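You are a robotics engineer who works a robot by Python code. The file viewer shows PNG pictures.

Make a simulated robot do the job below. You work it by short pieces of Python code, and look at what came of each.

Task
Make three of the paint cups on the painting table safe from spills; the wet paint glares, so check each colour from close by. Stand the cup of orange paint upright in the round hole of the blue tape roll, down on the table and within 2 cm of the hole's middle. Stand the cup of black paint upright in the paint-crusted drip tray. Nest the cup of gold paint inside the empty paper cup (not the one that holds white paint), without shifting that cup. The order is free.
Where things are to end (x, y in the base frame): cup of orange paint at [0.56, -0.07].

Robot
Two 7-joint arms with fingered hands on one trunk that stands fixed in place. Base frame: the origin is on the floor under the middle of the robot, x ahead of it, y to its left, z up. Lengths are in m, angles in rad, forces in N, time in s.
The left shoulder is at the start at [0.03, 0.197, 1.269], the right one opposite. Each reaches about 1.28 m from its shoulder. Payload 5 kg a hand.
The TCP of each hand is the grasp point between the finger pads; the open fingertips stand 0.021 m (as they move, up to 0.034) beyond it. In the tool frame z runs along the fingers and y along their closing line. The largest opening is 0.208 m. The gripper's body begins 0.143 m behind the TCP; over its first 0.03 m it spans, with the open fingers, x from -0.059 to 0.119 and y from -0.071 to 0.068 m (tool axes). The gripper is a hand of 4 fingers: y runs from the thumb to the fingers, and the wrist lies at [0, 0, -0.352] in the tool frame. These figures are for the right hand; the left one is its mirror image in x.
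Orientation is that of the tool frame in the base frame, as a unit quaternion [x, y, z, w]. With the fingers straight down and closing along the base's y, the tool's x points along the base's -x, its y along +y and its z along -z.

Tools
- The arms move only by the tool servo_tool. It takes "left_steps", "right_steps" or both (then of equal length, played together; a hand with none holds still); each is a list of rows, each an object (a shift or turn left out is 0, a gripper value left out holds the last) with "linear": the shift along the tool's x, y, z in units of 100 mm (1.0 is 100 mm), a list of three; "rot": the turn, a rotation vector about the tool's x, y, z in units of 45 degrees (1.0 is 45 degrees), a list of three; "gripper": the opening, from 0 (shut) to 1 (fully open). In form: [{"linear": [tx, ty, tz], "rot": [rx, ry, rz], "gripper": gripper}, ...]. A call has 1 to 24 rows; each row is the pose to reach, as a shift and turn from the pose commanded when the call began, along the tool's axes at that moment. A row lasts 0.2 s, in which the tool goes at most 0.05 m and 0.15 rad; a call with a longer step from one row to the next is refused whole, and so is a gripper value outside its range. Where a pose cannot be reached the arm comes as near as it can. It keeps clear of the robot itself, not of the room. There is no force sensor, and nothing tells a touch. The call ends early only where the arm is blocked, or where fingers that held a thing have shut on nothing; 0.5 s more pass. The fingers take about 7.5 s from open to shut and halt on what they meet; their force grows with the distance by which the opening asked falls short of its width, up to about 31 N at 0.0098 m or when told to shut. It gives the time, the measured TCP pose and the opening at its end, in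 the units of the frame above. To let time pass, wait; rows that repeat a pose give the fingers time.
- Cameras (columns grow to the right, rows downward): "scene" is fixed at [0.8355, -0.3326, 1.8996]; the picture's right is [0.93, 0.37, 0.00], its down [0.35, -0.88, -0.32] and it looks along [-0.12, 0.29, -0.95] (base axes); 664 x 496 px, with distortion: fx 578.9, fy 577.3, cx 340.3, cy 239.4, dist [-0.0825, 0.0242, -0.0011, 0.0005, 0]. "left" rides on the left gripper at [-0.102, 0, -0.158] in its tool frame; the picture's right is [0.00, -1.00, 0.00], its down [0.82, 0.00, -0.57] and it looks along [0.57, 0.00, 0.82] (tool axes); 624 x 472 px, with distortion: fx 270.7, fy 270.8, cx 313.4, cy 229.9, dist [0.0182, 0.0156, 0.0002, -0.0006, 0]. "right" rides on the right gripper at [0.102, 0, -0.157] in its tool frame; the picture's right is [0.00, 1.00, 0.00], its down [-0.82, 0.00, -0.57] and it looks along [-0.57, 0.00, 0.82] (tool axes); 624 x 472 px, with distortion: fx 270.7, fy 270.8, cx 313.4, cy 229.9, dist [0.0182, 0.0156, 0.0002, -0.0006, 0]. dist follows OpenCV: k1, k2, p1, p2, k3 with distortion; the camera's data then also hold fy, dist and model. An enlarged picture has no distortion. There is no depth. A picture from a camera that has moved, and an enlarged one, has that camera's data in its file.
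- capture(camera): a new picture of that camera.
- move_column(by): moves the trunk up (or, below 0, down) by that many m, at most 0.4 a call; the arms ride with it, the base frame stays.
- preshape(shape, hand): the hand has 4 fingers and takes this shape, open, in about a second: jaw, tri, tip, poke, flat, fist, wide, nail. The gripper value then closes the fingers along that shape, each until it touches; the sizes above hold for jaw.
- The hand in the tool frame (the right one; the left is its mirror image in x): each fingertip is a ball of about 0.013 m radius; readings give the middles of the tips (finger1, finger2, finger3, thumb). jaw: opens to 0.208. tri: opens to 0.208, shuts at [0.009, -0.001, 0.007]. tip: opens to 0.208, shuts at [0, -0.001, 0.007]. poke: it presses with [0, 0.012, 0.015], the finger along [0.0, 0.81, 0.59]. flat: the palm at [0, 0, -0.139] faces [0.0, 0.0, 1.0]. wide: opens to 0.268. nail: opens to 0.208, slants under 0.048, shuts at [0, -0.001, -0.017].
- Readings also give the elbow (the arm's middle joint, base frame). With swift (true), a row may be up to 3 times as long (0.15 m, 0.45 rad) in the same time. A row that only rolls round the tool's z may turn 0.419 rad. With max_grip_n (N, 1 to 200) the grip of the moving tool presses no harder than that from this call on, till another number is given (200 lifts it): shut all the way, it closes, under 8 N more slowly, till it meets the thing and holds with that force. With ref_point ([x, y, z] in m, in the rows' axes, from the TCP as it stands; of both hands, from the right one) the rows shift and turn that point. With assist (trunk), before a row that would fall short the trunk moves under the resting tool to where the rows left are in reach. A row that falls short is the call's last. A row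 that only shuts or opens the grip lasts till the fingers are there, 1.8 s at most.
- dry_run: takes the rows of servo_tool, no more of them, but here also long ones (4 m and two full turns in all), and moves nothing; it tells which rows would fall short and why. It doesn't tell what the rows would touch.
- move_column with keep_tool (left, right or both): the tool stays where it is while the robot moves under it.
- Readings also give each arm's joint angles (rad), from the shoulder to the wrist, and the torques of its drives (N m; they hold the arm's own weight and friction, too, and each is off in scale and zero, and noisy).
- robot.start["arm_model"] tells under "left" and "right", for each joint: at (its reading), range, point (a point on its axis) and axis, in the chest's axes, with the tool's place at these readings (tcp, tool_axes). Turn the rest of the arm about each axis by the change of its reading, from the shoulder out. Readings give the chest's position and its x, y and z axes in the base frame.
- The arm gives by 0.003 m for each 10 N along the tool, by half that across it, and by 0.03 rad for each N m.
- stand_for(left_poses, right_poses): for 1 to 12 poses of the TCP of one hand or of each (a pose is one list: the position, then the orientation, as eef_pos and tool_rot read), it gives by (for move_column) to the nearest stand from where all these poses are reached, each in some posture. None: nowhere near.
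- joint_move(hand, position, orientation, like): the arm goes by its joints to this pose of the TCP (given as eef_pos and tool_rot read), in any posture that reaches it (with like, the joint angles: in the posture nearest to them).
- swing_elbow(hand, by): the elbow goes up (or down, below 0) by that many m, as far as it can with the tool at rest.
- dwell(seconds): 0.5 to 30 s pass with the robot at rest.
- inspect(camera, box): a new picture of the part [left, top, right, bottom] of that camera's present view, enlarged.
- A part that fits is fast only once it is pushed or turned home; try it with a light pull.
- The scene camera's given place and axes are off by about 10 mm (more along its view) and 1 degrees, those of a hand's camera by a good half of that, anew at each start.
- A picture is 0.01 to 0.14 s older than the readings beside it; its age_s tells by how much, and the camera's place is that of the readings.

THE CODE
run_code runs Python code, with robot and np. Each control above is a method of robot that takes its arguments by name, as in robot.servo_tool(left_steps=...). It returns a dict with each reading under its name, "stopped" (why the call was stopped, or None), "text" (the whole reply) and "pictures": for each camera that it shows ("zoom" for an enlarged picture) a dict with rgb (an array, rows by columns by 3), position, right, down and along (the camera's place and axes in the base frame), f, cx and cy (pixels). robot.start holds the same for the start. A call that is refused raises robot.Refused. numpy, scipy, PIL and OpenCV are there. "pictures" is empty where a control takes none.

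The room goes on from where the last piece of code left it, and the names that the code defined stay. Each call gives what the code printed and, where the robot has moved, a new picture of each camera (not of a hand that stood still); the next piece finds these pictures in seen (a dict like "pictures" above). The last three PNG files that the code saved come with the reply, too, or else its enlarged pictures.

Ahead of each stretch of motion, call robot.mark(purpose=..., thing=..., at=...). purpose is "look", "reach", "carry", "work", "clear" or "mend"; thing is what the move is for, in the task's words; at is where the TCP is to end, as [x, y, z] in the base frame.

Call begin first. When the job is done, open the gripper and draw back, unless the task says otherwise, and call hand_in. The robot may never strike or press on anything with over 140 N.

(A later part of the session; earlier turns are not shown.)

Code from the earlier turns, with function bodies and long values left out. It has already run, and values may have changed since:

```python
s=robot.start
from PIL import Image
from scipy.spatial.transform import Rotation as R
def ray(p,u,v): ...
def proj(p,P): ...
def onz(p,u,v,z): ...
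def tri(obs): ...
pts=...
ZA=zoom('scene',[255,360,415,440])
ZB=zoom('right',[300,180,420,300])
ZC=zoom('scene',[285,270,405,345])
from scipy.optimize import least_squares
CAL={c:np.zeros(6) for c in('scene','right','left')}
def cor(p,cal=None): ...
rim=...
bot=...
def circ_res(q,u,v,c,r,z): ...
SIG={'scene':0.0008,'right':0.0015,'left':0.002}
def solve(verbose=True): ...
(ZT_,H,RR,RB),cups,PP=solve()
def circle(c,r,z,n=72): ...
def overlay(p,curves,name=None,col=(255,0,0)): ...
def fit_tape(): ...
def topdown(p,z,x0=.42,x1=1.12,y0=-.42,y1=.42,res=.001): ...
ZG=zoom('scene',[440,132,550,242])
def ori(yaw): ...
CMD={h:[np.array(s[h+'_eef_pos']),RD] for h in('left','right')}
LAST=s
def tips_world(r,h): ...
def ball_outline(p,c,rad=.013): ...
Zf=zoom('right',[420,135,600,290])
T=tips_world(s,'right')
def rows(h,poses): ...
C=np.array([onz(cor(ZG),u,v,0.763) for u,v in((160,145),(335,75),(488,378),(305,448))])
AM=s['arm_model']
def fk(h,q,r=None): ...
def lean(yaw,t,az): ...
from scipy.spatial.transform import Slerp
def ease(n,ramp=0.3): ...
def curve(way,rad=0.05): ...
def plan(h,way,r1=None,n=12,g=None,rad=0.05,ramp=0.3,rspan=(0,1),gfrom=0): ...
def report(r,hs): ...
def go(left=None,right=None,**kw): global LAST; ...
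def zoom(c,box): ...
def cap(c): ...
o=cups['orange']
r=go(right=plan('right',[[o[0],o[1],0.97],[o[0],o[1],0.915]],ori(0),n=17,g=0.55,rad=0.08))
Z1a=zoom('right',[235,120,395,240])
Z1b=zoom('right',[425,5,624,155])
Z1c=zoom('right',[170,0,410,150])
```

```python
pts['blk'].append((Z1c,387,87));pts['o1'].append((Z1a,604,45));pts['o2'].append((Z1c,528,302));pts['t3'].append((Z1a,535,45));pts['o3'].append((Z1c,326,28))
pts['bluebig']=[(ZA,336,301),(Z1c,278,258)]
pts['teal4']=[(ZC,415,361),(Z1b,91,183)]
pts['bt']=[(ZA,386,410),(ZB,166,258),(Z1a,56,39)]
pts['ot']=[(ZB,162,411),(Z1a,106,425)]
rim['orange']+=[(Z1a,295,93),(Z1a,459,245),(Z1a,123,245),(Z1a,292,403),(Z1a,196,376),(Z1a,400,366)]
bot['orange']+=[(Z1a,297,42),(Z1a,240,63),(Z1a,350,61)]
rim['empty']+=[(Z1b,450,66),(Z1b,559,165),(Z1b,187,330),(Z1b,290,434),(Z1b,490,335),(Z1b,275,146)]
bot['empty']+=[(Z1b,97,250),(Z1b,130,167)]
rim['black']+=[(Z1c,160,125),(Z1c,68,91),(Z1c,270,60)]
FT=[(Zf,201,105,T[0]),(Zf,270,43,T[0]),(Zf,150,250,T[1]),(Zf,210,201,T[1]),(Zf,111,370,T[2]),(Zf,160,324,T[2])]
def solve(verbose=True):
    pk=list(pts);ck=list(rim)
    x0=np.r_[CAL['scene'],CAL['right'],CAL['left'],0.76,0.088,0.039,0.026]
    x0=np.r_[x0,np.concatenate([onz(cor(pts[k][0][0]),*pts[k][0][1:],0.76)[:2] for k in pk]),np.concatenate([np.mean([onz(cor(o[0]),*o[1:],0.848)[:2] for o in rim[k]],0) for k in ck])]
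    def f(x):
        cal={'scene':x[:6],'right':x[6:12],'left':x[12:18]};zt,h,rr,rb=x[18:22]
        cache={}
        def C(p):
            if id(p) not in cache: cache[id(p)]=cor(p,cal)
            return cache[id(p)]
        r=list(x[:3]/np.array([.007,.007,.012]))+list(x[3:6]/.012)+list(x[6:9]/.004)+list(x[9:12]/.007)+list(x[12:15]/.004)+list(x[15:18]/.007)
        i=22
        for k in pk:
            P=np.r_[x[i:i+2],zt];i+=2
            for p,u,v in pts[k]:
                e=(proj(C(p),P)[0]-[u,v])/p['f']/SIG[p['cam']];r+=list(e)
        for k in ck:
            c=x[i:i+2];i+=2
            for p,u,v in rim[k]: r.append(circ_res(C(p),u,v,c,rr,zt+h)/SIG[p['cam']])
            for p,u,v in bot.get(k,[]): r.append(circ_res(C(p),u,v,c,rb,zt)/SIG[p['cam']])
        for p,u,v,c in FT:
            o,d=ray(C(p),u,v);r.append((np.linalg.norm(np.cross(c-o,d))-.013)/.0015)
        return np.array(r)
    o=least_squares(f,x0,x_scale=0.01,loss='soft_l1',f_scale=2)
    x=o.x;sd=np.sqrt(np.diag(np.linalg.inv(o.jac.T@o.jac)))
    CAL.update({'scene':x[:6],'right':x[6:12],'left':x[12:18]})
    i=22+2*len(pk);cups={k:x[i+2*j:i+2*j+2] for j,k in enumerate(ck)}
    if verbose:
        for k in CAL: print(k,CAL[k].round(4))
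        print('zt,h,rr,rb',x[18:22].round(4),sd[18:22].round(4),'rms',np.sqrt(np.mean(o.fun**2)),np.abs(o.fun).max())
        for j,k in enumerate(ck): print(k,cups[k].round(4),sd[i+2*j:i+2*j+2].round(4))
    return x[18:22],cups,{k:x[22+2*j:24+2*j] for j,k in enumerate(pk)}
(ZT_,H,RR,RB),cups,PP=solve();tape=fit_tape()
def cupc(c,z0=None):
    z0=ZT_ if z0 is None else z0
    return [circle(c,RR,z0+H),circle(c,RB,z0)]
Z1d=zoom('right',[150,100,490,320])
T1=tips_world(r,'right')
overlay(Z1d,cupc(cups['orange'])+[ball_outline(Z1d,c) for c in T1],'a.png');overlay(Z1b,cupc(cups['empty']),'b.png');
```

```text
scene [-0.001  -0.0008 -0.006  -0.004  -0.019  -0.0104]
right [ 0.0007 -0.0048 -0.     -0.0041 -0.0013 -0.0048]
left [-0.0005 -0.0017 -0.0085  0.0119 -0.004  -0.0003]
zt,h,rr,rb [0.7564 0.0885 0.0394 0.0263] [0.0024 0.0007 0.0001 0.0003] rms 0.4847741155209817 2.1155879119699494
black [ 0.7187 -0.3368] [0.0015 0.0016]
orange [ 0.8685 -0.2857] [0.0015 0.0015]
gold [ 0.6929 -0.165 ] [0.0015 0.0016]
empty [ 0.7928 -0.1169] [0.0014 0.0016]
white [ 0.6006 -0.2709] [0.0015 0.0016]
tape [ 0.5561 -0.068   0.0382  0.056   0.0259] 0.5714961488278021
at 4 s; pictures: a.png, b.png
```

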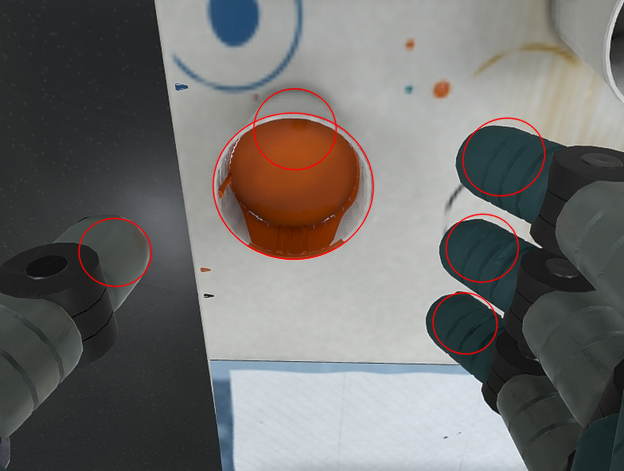

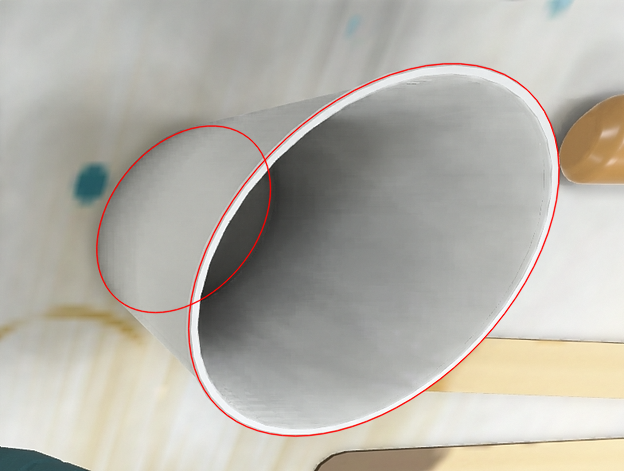

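```python
def anchor(h): CMD[h][0]=np.array(LAST[h+'_eef_pos'])
anchor('right')
o=cups['orange']
r=go(right=plan('right',[[o[0]-0.0005,o[1]+0.0005,0.88],[o[0]-0.0005,o[1]+0.0005,0.837]],n=6,g=0.46,rad=0.02,ramp=0.45))
Z2=zoom('right',[170,110,470,330]);T2=tips_world(r,'right')
overlay(Z2,cupc(cups['orange'])+[ball_outline(Z2,c) for c in T2],'a.png');
```

```text
t 5.9 stopped None
right pos [0.8675, -0.2874, 0.8388] cmd [ 0.868  -0.2852  0.837 ] rot err [0.002 0.004 0.   ] w 0.096
  tips [[0.0368, 0.0607, 0.008], [0.0005, 0.0606, 0.0079], [-0.0371, 0.061, 0.0073], [0.0004, -0.0629, 0.0062]]
  q [0.12, 1.115, -0.019, 1.042, -0.4, 0.974, -1.475] tau [-19.39, -56.97, 8.53, -17.13, -0.24, -0.03, 0.21] elbow [0.4759, -0.3048, 1.4123]
at 6 s; pictures: scene, right, a.png
```

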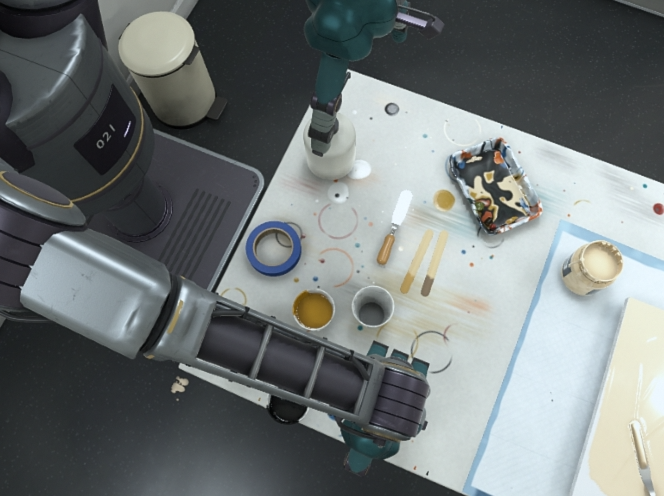

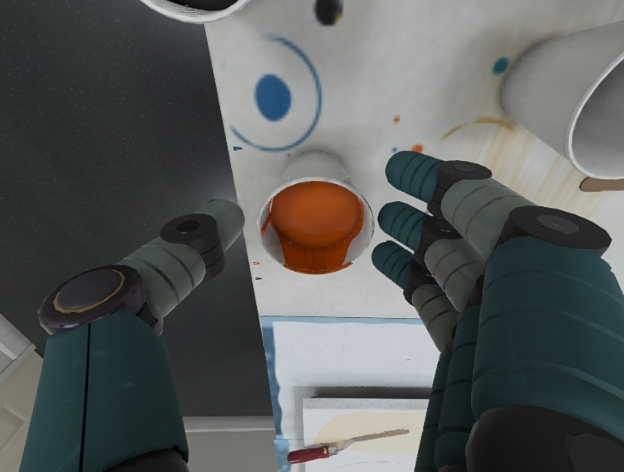

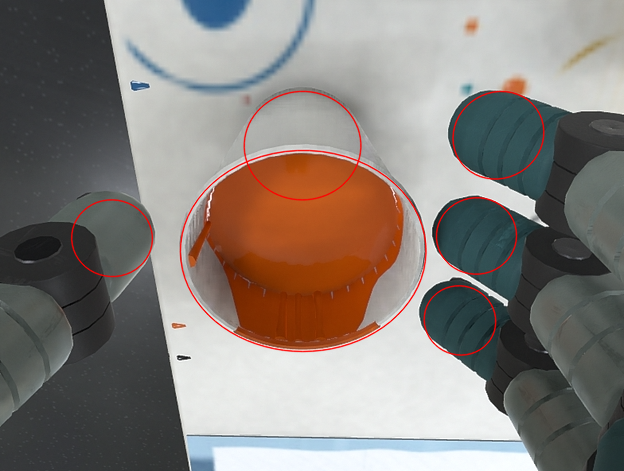

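```python
p=CMD['right'][0]+[0,0.0025,-0.001];q=CMD['right'][1]
r=go(right=[(p,q,0.0),(p,q,0.0)],max_grip_n=8)
Z3=zoom('right',[170,110,470,330]);T3=tips_world(r,'right');G3=r
overlay(Z3,cupc(cups['orange'])+[ball_outline(Z3,c) for c in T3],'a.png');print(r['text'][:300])
```

```text
t 6.7 stopped None
right pos [0.8665, -0.2854, 0.8379] cmd [ 0.868  -0.2827  0.836 ] rot err [0.    0.002 0.   ] w 0.0783
  tips [[0.037, 0.0519, 0.0072], [-0.0009, 0.0516, 0.0088], [-0.037, 0.052, 0.0087], [-0.0002, -0.0551, 0.006]]
  q [0.117, 1.115, -0.021, 1.049, -0.401, 0.97, -1.471] tau [-18.3, -57.34, 8.83, -17.36, -0.06, 0.04, 0.12] elbow [0.4723, -0.3074, 1.4082]
t: 6.7
left_eef_pos: [0.6353, 0.1494, 1.1191]
left_tool_rot: [0.0, 1.0, 0.001, -0.001]
left_grip_width: 0.2078
left_shape: jaw
left_fingertips: [[-0.037, 0.1172, 0.0078], [-0.0008, 0.1163, 0.0079], [0.0373, 0.1166, 0.0076], [0.0, -0.1208, 0.0058]]
left_joint angles: [-0.531, 0.457, -0.436, 1.815, -0
at 7 s; pictures: scene, right, a.png
```

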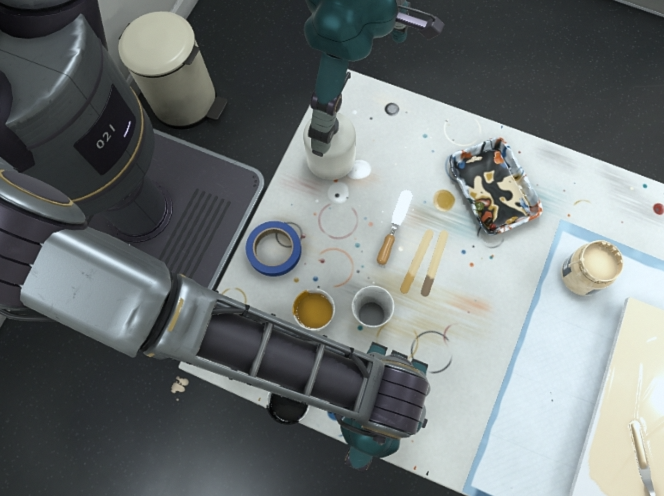

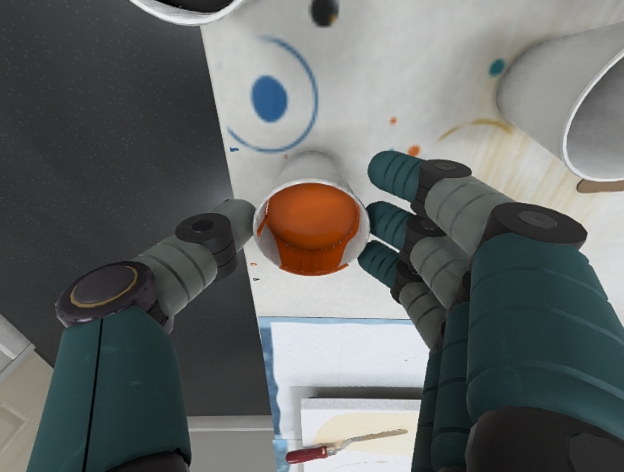

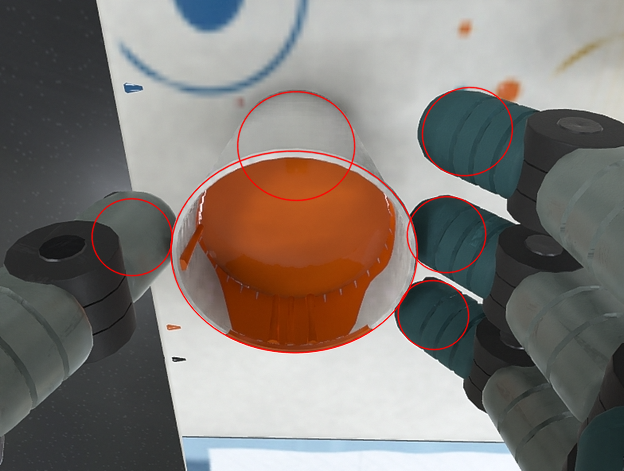

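```python
r=robot.dwell(seconds=0.8);LAST=r;report(r,['right'])
Z3=zoom('right',[170,110,470,330]);T3=tips_world(r,'right');G3=r
overlay(Z3,cupc(cups['orange'])+[ball_outline(Z3,c) for c in T3],'a.png')
Z3b=zoom('right',[220,140,410,290]);Image.fromarray(Z3b['rgb']).save('b.png')
```

```text
t 7.8 stopped None
right pos [0.8666, -0.2855, 0.8381] cmd [ 0.868  -0.2827  0.836 ] rot err [0.002 0.002 0.   ] w 0.0595
  tips [[0.0373, 0.0341, 0.0077], [0.0005, 0.048, 0.0088], [-0.0364, 0.0338, 0.008], [-0.0003, -0.0496, 0.0058]]
  q [0.119, 1.114, -0.021, 1.049, -0.401, 0.97, -1.471] tau [-19.98, -56.26, 7.26, -17.08, -0.14, 0.05, 0.17] elbow [0.4723, -0.3074, 1.4082]
at 8 s; pictures: scene, right, a.png, b.png
```

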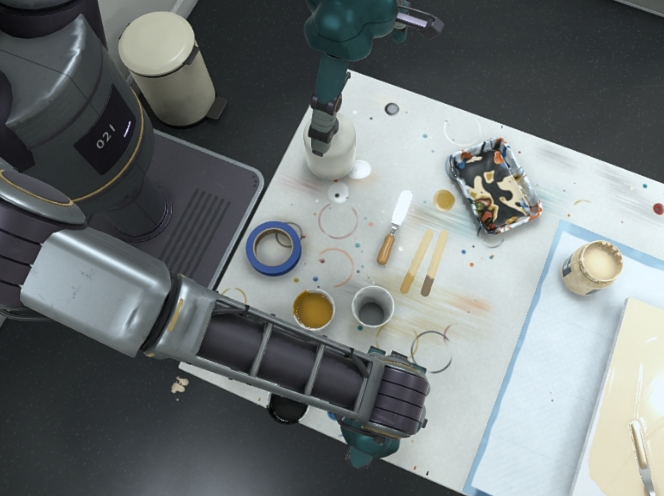

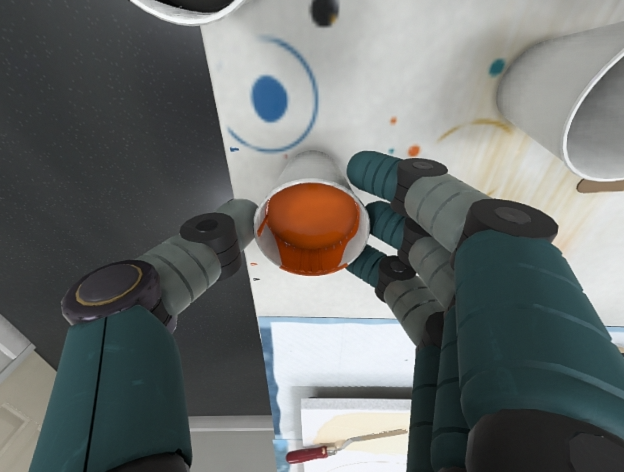

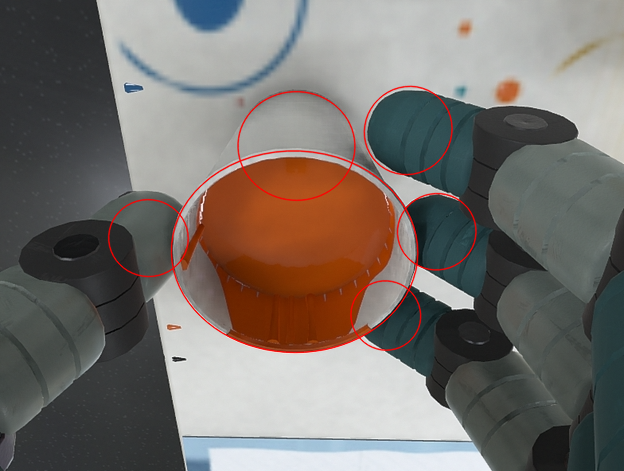

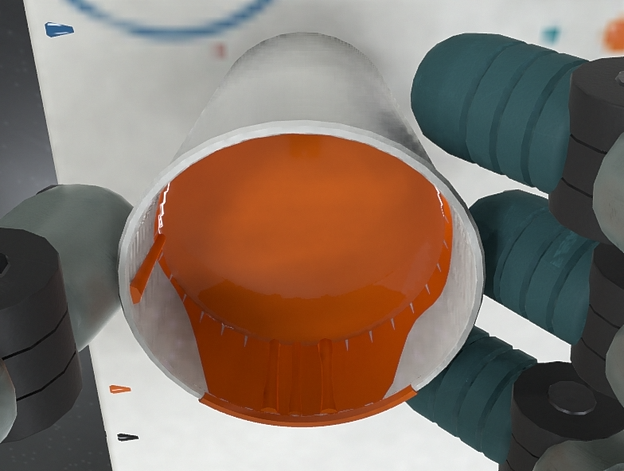

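```python
robot.mark(purpose='carry',thing='cup of orange paint',at=[float(tape[0]),float(tape[1]),0.838])
p,q=CMD['right']
r=go(right=[(p,q,0.0)]+plan('right',[p+[0,0,0.05]],n=5,ramp=0.5))
Z4=zoom('right',[220,140,410,290]);Image.fromarray(Z4['rgb']).save('b.png')
```

```text
t 9.3 stopped None
right pos [0.8662, -0.2843, 0.8878] cmd [ 0.868  -0.2827  0.886 ] rot err [0.002 0.    0.   ] w 0.0542
  tips [[0.0373, 0.0272, 0.0079], [-0.0007, 0.0459, 0.0071], [-0.0371, 0.0281, 0.008], [0.0002, -0.047, 0.005]]
  q [0.099, 1.049, -0.014, 1.068, -0.396, 1.018, -1.47] tau [-19.48, -56.89, 8.99, -18.25, -0.03, 0.16, 0.12] elbow [0.4658, -0.3071, 1.4427]
at 9 s; pictures: scene, right, b.png
```

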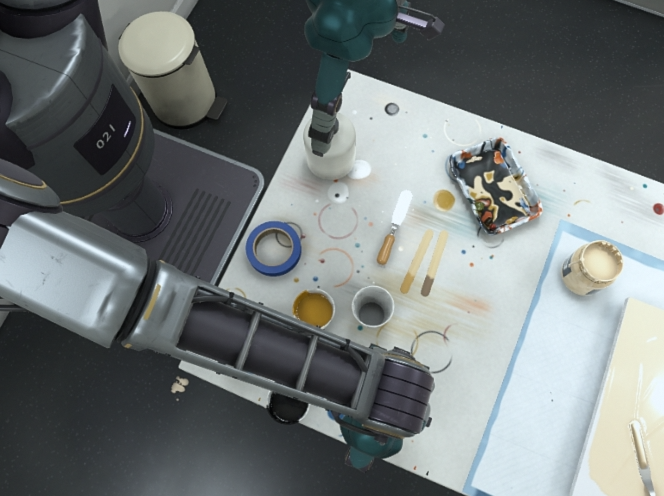

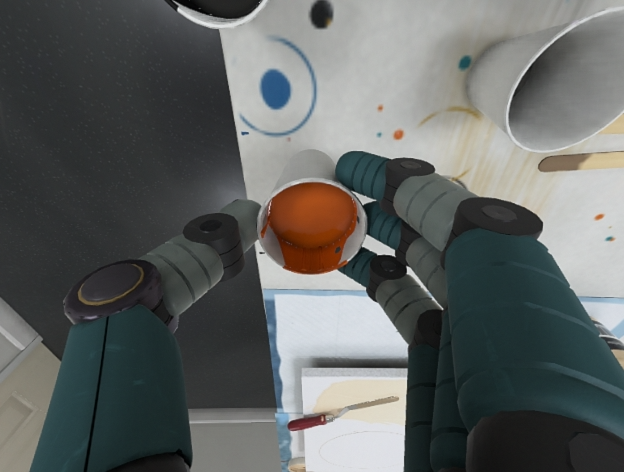

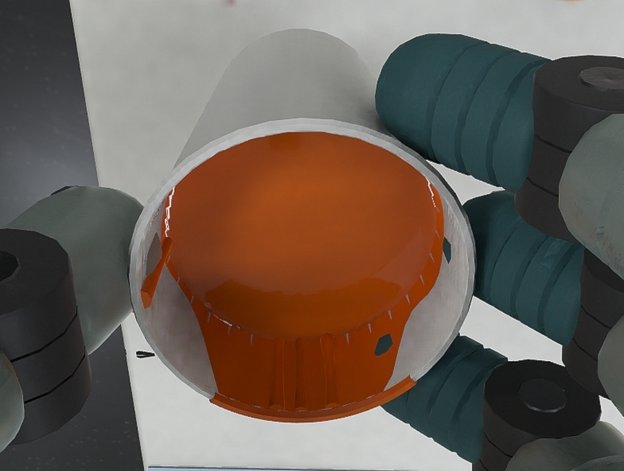

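```python
p,q=CMD['right']
tx,ty=tape[:2]
pl=plan('right',[[p[0],p[1],0.958],[0.60,-0.15,0.958],[tx,ty+0.001,0.945],[tx,ty+0.001,0.878]],ori(25),n=22,rad=[0.055,0.06,0.05],ramp=0.25)
print(np.round([x[0] for x in pl],3))
d=robot.dry_run(right_steps=rows('right',pl));print(d['text'])
if 'every row is in reach' in d['text']:
    r=go(right=pl,max_grip_n=5.5)
    Z5=zoom('right',[220,140,410,290]);Z5b=zoom('right',[200,60,440,240]);R5=cap('right')
    tc=[circle(tape[:2],tape[2],ZT_+tape[4]),circle(tape[:2],tape[3],ZT_+tape[4])]
    Image.fromarray(Z5['rgb']).save('b.png');overlay(Z5b,tc,'a.png')
```

```text
[[ 0.868 -0.283  0.887]
 [ 0.868 -0.283  0.892]
 [ 0.868 -0.283  0.905]
 [ 0.865 -0.281  0.926]
 [ 0.852 -0.275  0.948]
 [ 0.827 -0.262  0.958]
 [ 0.8   -0.249  0.958]
 [ 0.773 -0.236  0.958]
 [ 0.746 -0.222  0.958]
 [ 0.72  -0.209  0.958]
 [ 0.693 -0.196  0.958]
 [ 0.666 -0.183  0.958]
 [ 0.64  -0.169  0.958]
 [ 0.615 -0.152  0.957]
 [ 0.594 -0.131  0.955]
 [ 0.577 -0.107  0.951]
 [ 0.564 -0.083  0.94 ]
 [ 0.557 -0.07   0.918]
 [ 0.556 -0.067  0.897]
 [ 0.556 -0.067  0.884]
 [ 0.556 -0.067  0.879]
 [ 0.556 -0.067  0.878]]
every row is in reach
right fingertips at the last pose, as now bent (base frame): [[0.51, -0.058, 0.872], [0.536, -0.026, 0.872], [0.577, -0.027, 0.872], [0.575, -0.11, 0.875]]
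t 14.1 stopped None
right pos [0.5553, -0.0673, 0.879] cmd [ 0.5561 -0.067   0.878 ] rot err [0.0007 0.0063 0.0012] w 0.0529
  tips [[0.0373, 0.0272, 0.0079], [-0.0002, 0.0453, 0.0076], [-0.0371, 0.0281, 0.008], [0.0004, -0.0451, 0.005]]
  q [-0.253, 0.728, -0.058, 2.084, -0.665, 0.503, -1.183] tau [-13.54, -38.73, 8.18, -8.88, -0.21, -0.19, 0.26] elbow [0.3676, -0.2299, 1.6041]
at 14 s; pictures: scene, right, b.png, a.png
```

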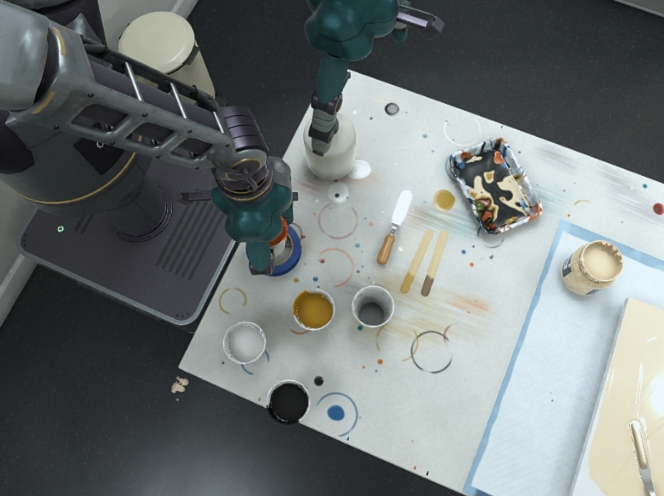

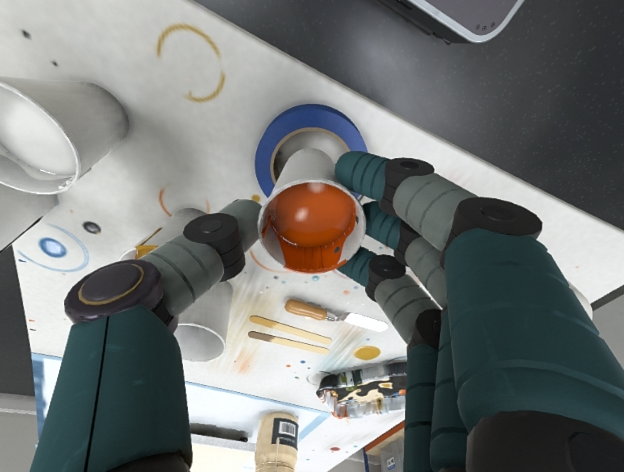

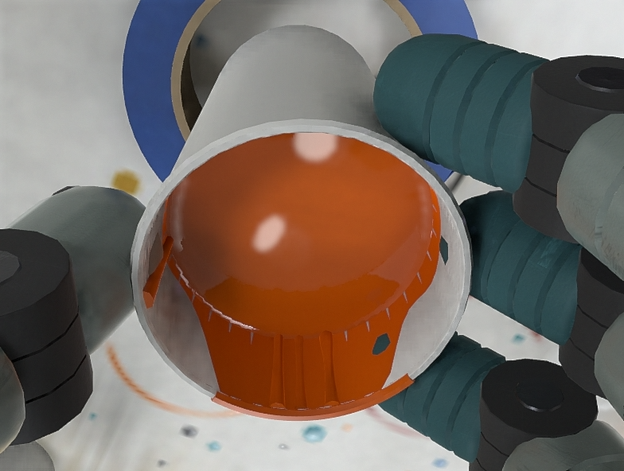

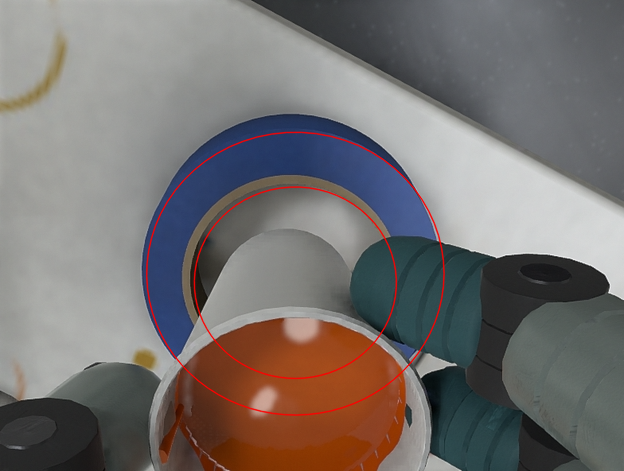

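```python
p,q=CMD['right']
r=go(right=plan('right',[[p[0]+0.001,p[1]-0.002,0.836]],n=6,ramp=0.5))
Z6=zoom('right',[220,140,410,290]);Image.fromarray(Z6['rgb']).save('b.png')
```

```text
t 15.5 stopped None
right pos [0.5563, -0.0695, 0.8395] cmd [ 0.5571 -0.069   0.836 ] rot err [0.0026 0.0067 0.0012] w 0.0529
  tips [[0.0373, 0.0272, 0.0079], [-0.0002, 0.0453, 0.0076], [-0.0371, 0.0281, 0.008], [0.0004, -0.0451, 0.005]]
  q [-0.255, 0.803, -0.094, 2.072, -0.702, 0.433, -1.155] tau [-14.24, -38.22, 8.05, -7.95, -0.16, -0.53, 0.12] elbow [0.3944, -0.214, 1.5834]
at 15 s; pictures: scene, right, b.png
```

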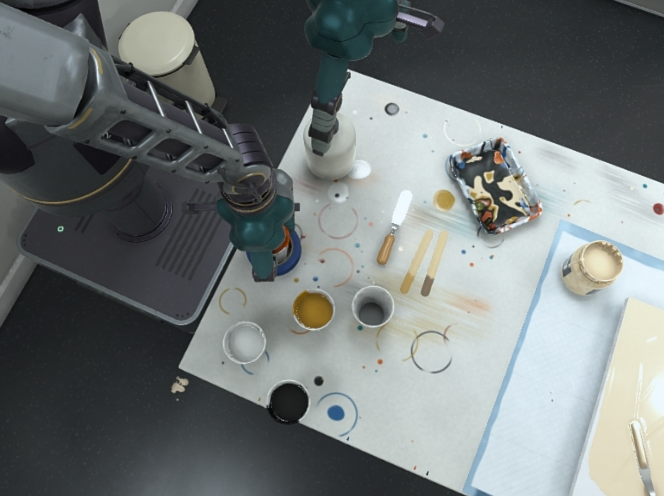

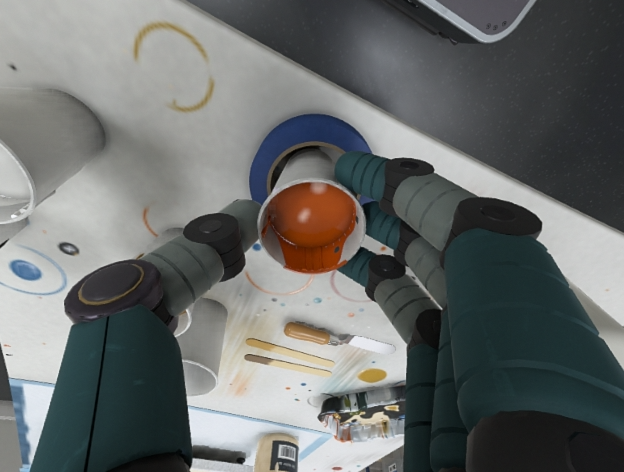

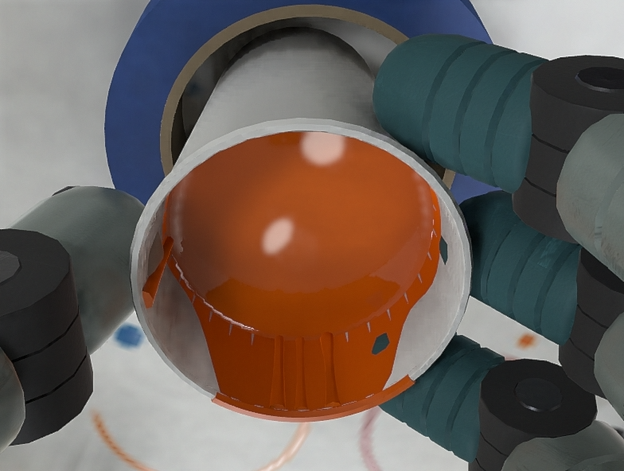

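```python
p,q=CMD['right']
robot.mark(purpose='clear',thing='cup of orange paint',at=[float(p[0]),float(p[1]),0.90])
r=go(right=[(p,q,0.48)])
Z7=zoom('right',[220,140,410,290]);Image.fromarray(Z7['rgb']).save('b.png')
```

```text
t 17.8 stopped None
right pos [0.5566, -0.0694, 0.8371] cmd [ 0.5571 -0.069   0.836 ] rot err [0.0007 0.0063 0.0012] w 0.1
  tips [[0.0372, 0.0615, 0.0076], [0.0, 0.063, 0.0074], [-0.0364, 0.0616, 0.0083], [-0.0005, -0.0666, 0.007]]
  q [-0.257, 0.806, -0.096, 2.072, -0.703, 0.429, -1.154] tau [-12.85, -38.63, 7.14, -8.83, -0.29, -0.14, 0.34] elbow [0.3935, -0.2154, 1.5819]
at 18 s; pictures: scene, right, b.png
```

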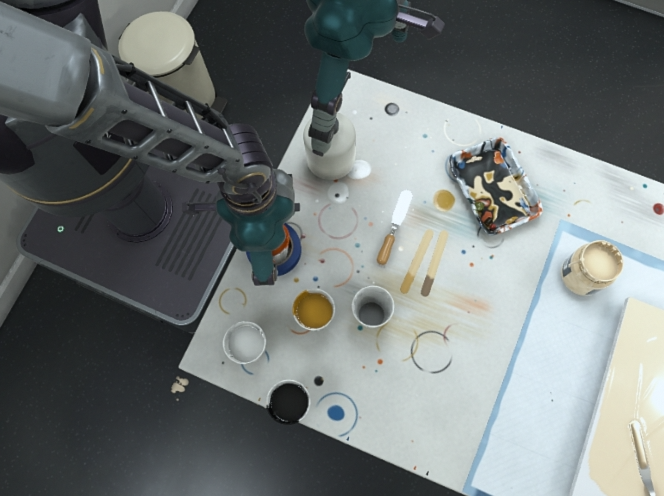

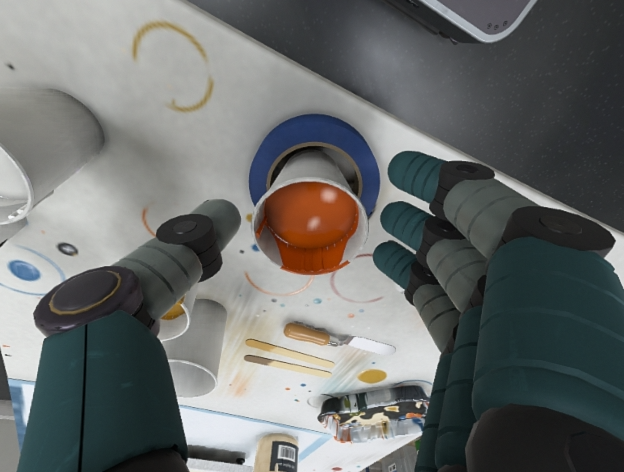

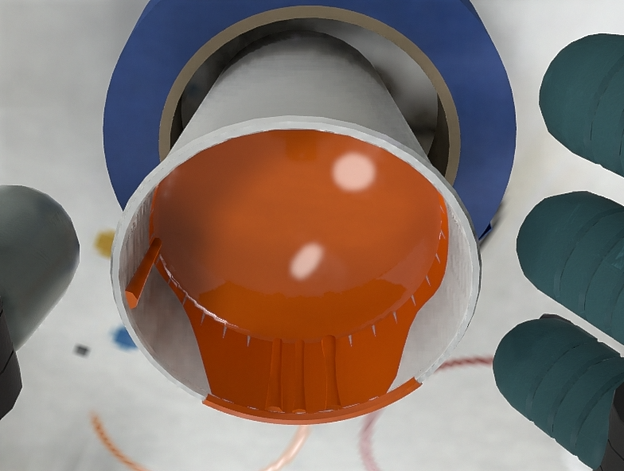

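```python
Z7t=zoom('right',[305,365,440,460]);Image.fromarray(Z7t['rgb']).save('t.png')
R7=cap('right')
p,q=CMD['right'];g=cups['gold']
robot.mark(purpose='reach',thing='cup of gold paint',at=[float(g[0]),float(g[1]),0.843])
pl=plan('right',[[p[0],p[1],0.905],[g[0],g[1],0.905],[g[0],g[1],0.885]],ori(25),n=11,g=0.5,rad=[0.035,0.03],ramp=0.3)
print(np.round([x[0] for x in pl],3))
r=go(right=pl)
R8=cap('right');Z8=zoom('right',[210,110,420,340])
Image.fromarray(Z8['rgb']).save('a.png');overlay(Z8,cupc(cups['gold'])+cupc(cups['empty']),'b.png');
```

```text
[[ 0.557 -0.069  0.838]
 [ 0.557 -0.069  0.851]
 [ 0.557 -0.069  0.877]
 [ 0.57  -0.078  0.901]
 [ 0.594 -0.095  0.905]
 [ 0.619 -0.113  0.905]
 [ 0.644 -0.13   0.905]
 [ 0.668 -0.148  0.905]
 [ 0.688 -0.162  0.899]
 [ 0.693 -0.165  0.887]
 [ 0.693 -0.165  0.885]]
t 20.9 stopped None
right pos [0.6935, -0.1656, 0.8868] cmd [ 0.6929 -0.165   0.885 ] rot err [0.0035 0.0028 0.0012] w 0.1032
  tips [[0.0363, 0.0635, 0.0081], [-0.0003, 0.0658, 0.0078], [-0.0375, 0.0647, 0.0076], [0.0007, -0.0665, 0.0067]]
  q [-0.023, 0.798, 0.01, 1.738, -0.572, 0.7, -1.518] tau [-16.43, -44.36, 9.85, -13.63, -0.02, 0.23, 0.06] elbow [0.4018, -0.2941, 1.557]
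at 21 s; pictures: scene, right, t.png, a.png, b.png
```

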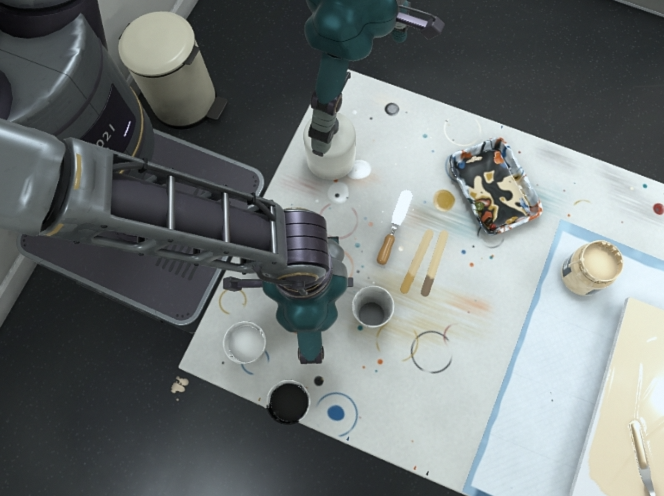

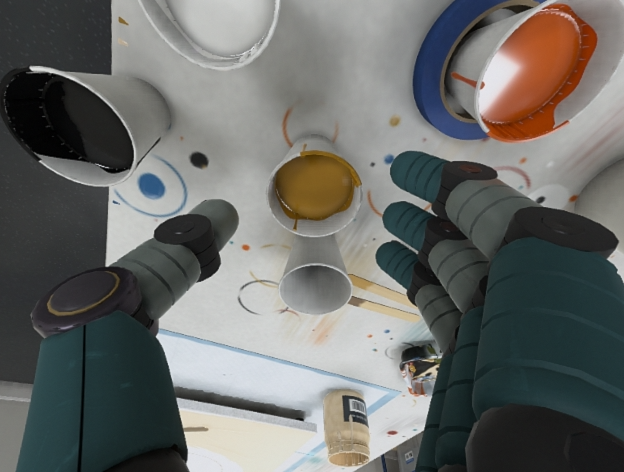

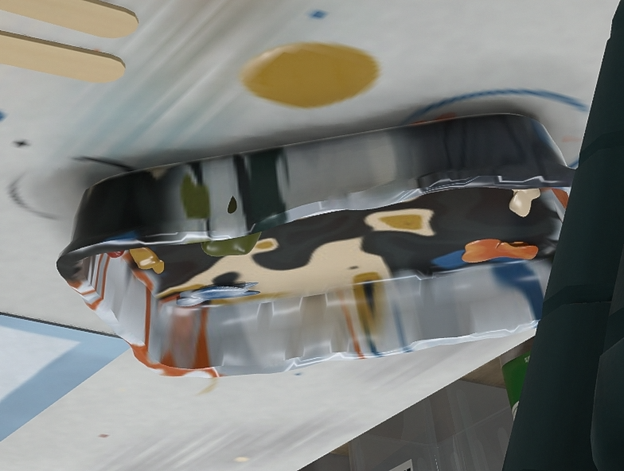

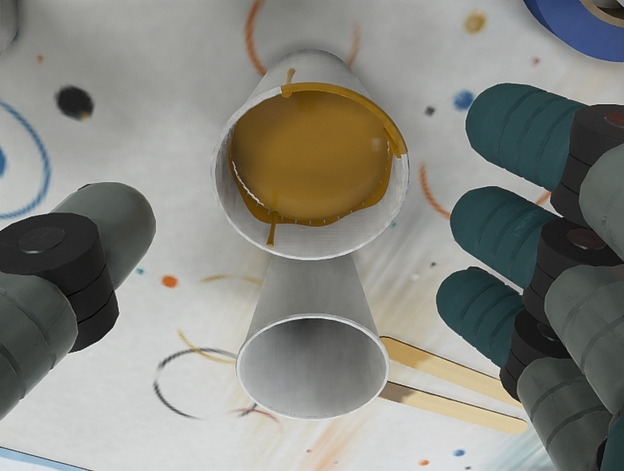

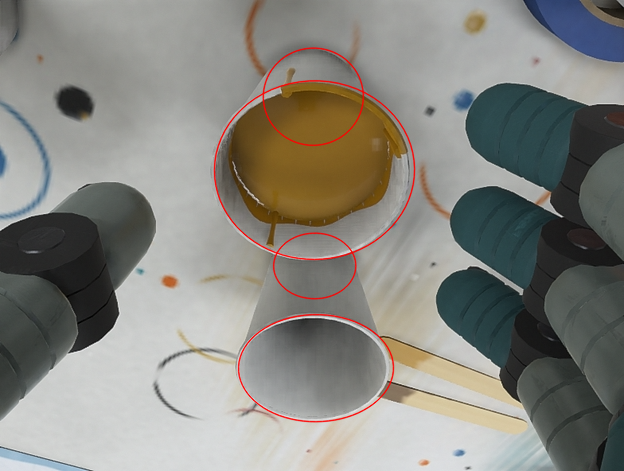

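```python
pts['blk'].append((Z8,75,102));pts['o1'].append((Z8,170,282));pts['blue'].append((Z8,463,100));pts['gold'].append((Z8,475,23));pts['k2'].append((Z8,430,110));pts['o3'].append((Z8,40,58))
rim['gold']+=[(Z8,310,82),(Z8,410,170),(Z8,210,170),(Z8,310,260)];bot['gold']+=[(Z8,310,49)]
rim['empty']+=[(Z8,312,314),(Z8,390,368),(Z8,235,368),(Z8,312,420)]
(ZT_,H,RR,RB),cups,PP=solve()
# inner radius of the empty cup
for u,v in((450,75),(552,170),(199,330),(290,428),(285,151)):
    print('inner r',np.linalg.norm(onz(cor(Z1b),u,v,ZT_+H+0.001)[:2]-cups['empty']).round(4))
# where finger 3 met the orange cup's wall
c=cups['orange']+[-0.001,0.001]
for zz in np.arange(0.870,0.892,0.002):
    P=onz(cor(Z4),383,344,zz);print(round(zz,3),'below rim',round(ZT_+H+0.0497-zz,4),(P[:2]-c).round(4),np.linalg.norm((P[:2]-c)*[1,1.055]).round(4))
for k,ob in {'bear':[(ZG,347,120),(Z7t,500,251)],'spot':[(ZG,303,202),(Z7t,398,221)],'spot2':[(ZG,362,304),(Z7t,265,244)],'dot':[(ZG,398,226),(Z7t,352,252)],'corner':[(ZG,540,365),(Z7t,145,368)],'corner2':[(ZG,305,465),(Z7t,58,268)]}.items():
    P,e=tri([(cor(p),u,v) for p,u,v in ob]);print(k,P.round(4),np.round(e,4))
```

```text
scene [ 0.0011 -0.0013 -0.0025 -0.005  -0.0189 -0.0119]
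right [ 0.0025 -0.0047  0.0032 -0.0052 -0.0022 -0.0065]
left [-0.001  -0.0044 -0.0068  0.0128 -0.0035 -0.0016]
zt,h,rr,rb [0.754  0.0885 0.0393 0.0261] [0.0019 0.0005 0.0001 0.0003] rms 0.5016652836347967 2.0925419696404064
black [ 0.721  -0.3354] [0.0007 0.0007]
orange [ 0.8708 -0.2841] [0.0008 0.0008]
gold [ 0.6953 -0.1638] [0.0007 0.0009]
empty [ 0.7947 -0.1158] [0.0008 0.001 ]
white [ 0.603  -0.2697] [0.0007 0.0009]
inner r 0.0372
inner r 0.0373
inner r 0.0372
inner r 0.0372
inner r 0.0375
0.87 below rim 0.0222 [0.0328 0.0204] 0.0392
0.872 below rim 0.0202 [0.0312 0.0201] 0.0377
0.874 below rim 0.0182 [0.0296 0.0199] 0.0363
0.876 below rim 0.0162 [0.0279 0.0197] 0.0348
0.878 below rim 0.0142 [0.0263 0.0195] 0.0334
0.88 below rim 0.0122 [0.0247 0.0193] 0.032
0.882 below rim 0.0102 [0.023  0.0191] 0.0306
0.884 below rim 0.0082 [0.0214 0.0188] 0.0292
0.886 below rim 0.0062 [0.0198 0.0186] 0.0279
0.888 below rim 0.0042 [0.0181 0.0184] 0.0266
0.89 below rim 0.0022 [0.0165 0.0182] 0.0253
0.892 below rim 0.0002 [0.0149 0.018 ] 0.0241
bear [0.9214 0.3121 0.7614] [0.0016 0.0016]
spot [0.9164 0.2605 0.7614] [0.0005 0.0005]
spot2 [0.9585 0.2221 0.7609] [0.0004 0.0004]
dot [0.9628 0.2697 0.7548] [0.0001 0.0001]
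corner [1.0419 0.211  0.7825] [0.0026 0.0026]
corner2 [0.9564 0.1252 0.7856] [0.0006 0.0006]
at 21 s; pictures: none, as the robot has not moved
```

```python
def fitcup(rimobs,botobs=(),x0=None,fixz=None):
    def f(x):
        zz=x[2] if fixz is None else fixz
        return [circ_res(cor(p),u,v,x[:2],RR,zz)/.0015 for p,u,v in rimobs]+[circ_res(cor(p),u,v,x[:2],RB,zz-H)/.0015 for p,u,v in botobs]+[0 if fixz is None else x[2]-fixz]
    o=least_squares(f,x0,x_scale=.01);return o.x,np.abs(o.fun).max()
def intool(P,r,h): return R.from_quat(r[h+'_tool_rot']).inv().apply(np.array(P)-r[h+'_eef_pos'])
a,e=fitcup([(Z3b,302,121),(Z3b,484,265),(Z3b,118,265),(Z3b,303,427),(Z3b,198,398),(Z3b,417,396)],[(Z3b,302,33)],[.87,-.285,.843])
REF=intool(a,G3,'right');print('orange in tool',REF.round(4),a.round(4),e)
b,e=fitcup(rim['gold'][-4:],bot['gold'][-1:],[.695,-.164,.843]);print('gold in tool',intool(b,LAST,'right').round(4),b.round(4),e)
tgt=b-ori(25).apply(REF+[0.0005,0,0]);print('same grip as orange at',tgt.round(4))
off=CMD['right'][0]-np.array(LAST['right_eef_pos']);print(off)
tgt=tgt+off+[0,0,0.007];print(tgt)
if abs(tgt[2]-0.8435)<0.003 and np.linalg.norm(tgt[:2]-CMD['right'][0][:2])<0.006:
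    r=go(right=plan('right',[tgt],n=5,g=0.44,ramp=0.5))
    Z9=zoom('right',[220,140,410,290]);Image.fromarray(Z9['rgb']).save('b.png')
```

```text
orange in tool [-0.0038  0.0017 -0.0045] [ 0.8704 -0.2838  0.8426] 2.0010934705739136
gold in tool [-0.0025  0.0007  0.0442] [ 0.6953 -0.1638  0.8426] 0.1823090943683361
same grip as orange at [ 0.6931 -0.1667  0.8382]
[-0.00058191  0.00061533 -0.0018    ]
[ 0.69250881 -0.16612609  0.8433589 ]
t 22.3 stopped None
right pos [0.6928, -0.1664, 0.8445] cmd [ 0.6925 -0.1661  0.8434] rot err [0.0035 0.0028 0.0012] w 0.0915
  tips [[0.0372, 0.059, 0.0072], [0.0009, 0.0588, 0.0075], [-0.037, 0.0585, 0.0079], [-0.0003, -0.0613, 0.0051]]
  q [-0.014, 0.859, -0.009, 1.731, -0.595, 0.641, -1.501] tau [-15.97, -45.98, 10.54, -11.1, -0.21, 0.01, 0.26] elbow [0.419, -0.2881, 1.5336]
at 22 s; pictures: scene, right, b.png
```

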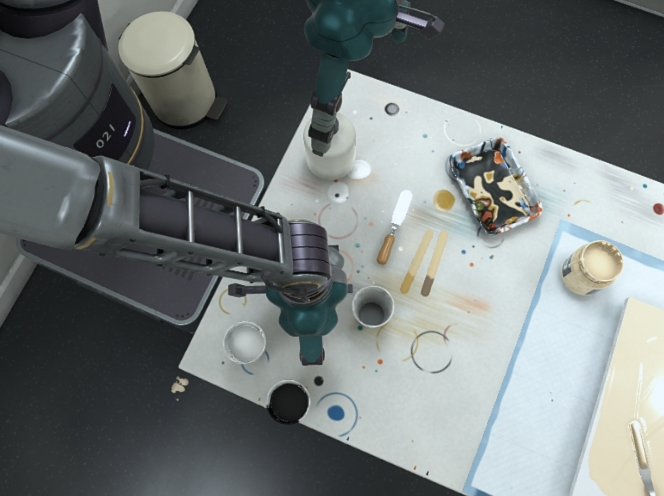

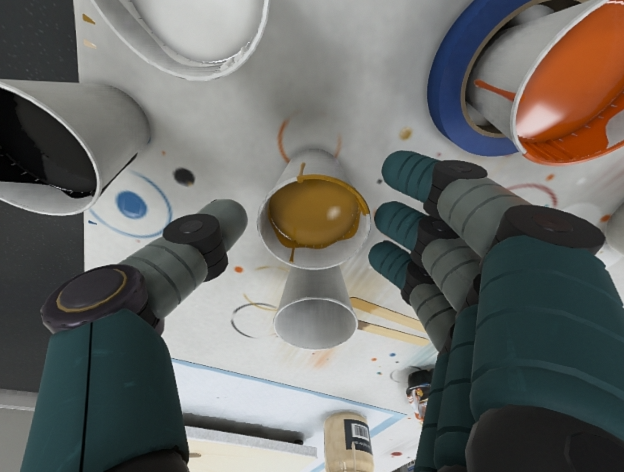

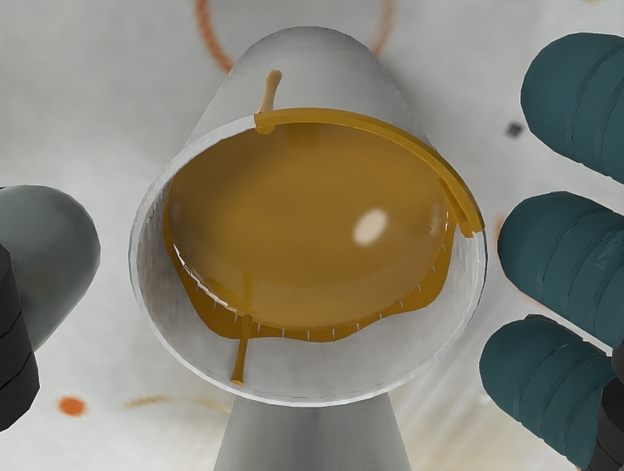

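```python
p,q=CMD['right'];p=p+q.apply([0,0.0015,0])
r=go(right=[(p,q,0.0)]*10,max_grip_n=4.5)
Z10=zoom('right',[220,140,410,290]);Image.fromarray(Z10['rgb']).save('b.png')
```

```text
t 24.7 stopped None
right pos [0.6918, -0.1651, 0.846] cmd [ 0.6919 -0.1648  0.8434] rot err [0.0035 0.0028 0.0012] w 0.0589
  tips [[0.0375, 0.0304, 0.0084], [0.0005, 0.0502, 0.0083], [-0.037, 0.0328, 0.0098], [-0.0007, -0.0506, 0.0059]]
  q [-0.016, 0.857, -0.009, 1.733, -0.595, 0.641, -1.499] tau [-15.74, -45.16, 10.21, -10.57, -0.12, -0.04, 0.17] elbow [0.4169, -0.2875, 1.5342]
at 25 s; pictures: scene, right, b.png
```

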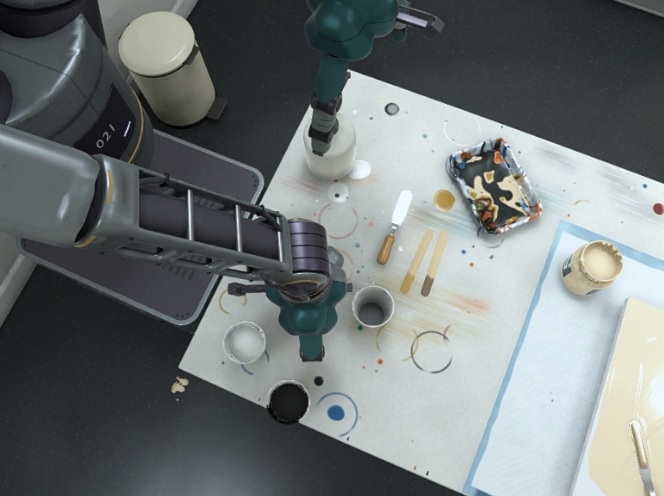

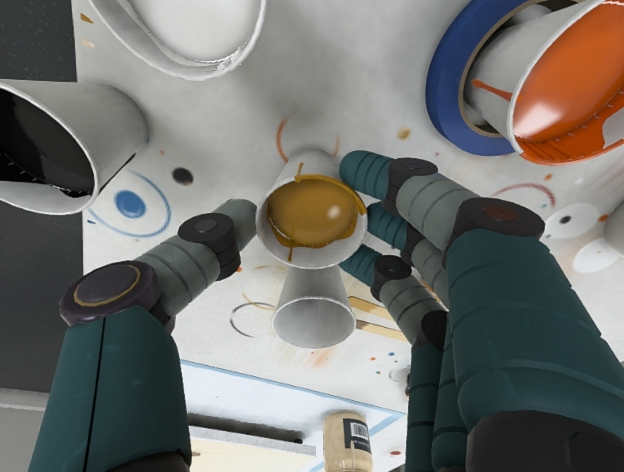

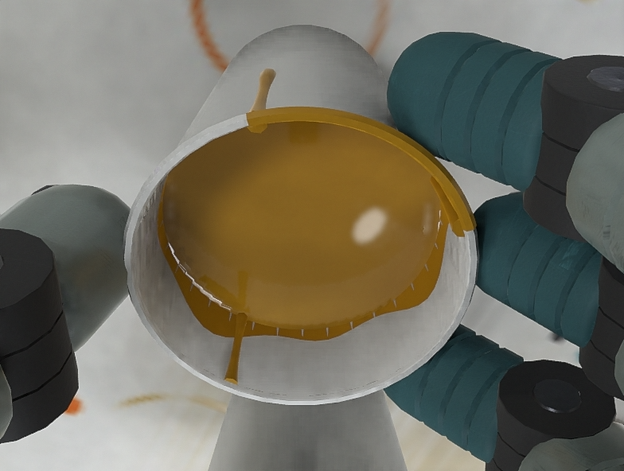

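```python
G10=r;PICK=CMD['right'][0].copy()
dlt=np.r_[cups['empty']-cups['gold'],0]
robot.mark(purpose='carry',thing='cup of gold paint',at=(np.array(r['right_eef_pos'])+dlt+[0,0,0.016]).tolist())
p,q=CMD['right']
r=go(right=plan('right',[p+[0,0,0.025]],n=4,ramp=0.5))
Z11=zoom('right',[220,140,410,290]);Image.fromarray(Z11['rgb']).save('b.png')
Z11e=zoom('right',[255,265,375,355]);overlay(Z11e,cupc(cups['empty']),'c.png');G11=r
```

```text
t 25.8 stopped None
right pos [0.6909, -0.1645, 0.8715] cmd [ 0.6919 -0.1648  0.8684] rot err [0.0015 0.0024 0.0012] w 0.0576
  tips [[0.0368, 0.0302, 0.0079], [-0.0012, 0.0493, 0.008], [-0.037, 0.0329, 0.0077], [-0.0001, -0.0488, 0.0059]]
  q [-0.019, 0.815, 0.005, 1.745, -0.585, 0.674, -1.506] tau [-15.84, -46.62, 11.02, -13.25, -0.1, 0.02, 0.19] elbow [0.4078, -0.2891, 1.5509]
at 26 s; pictures: scene, right, b.png, c.png
```

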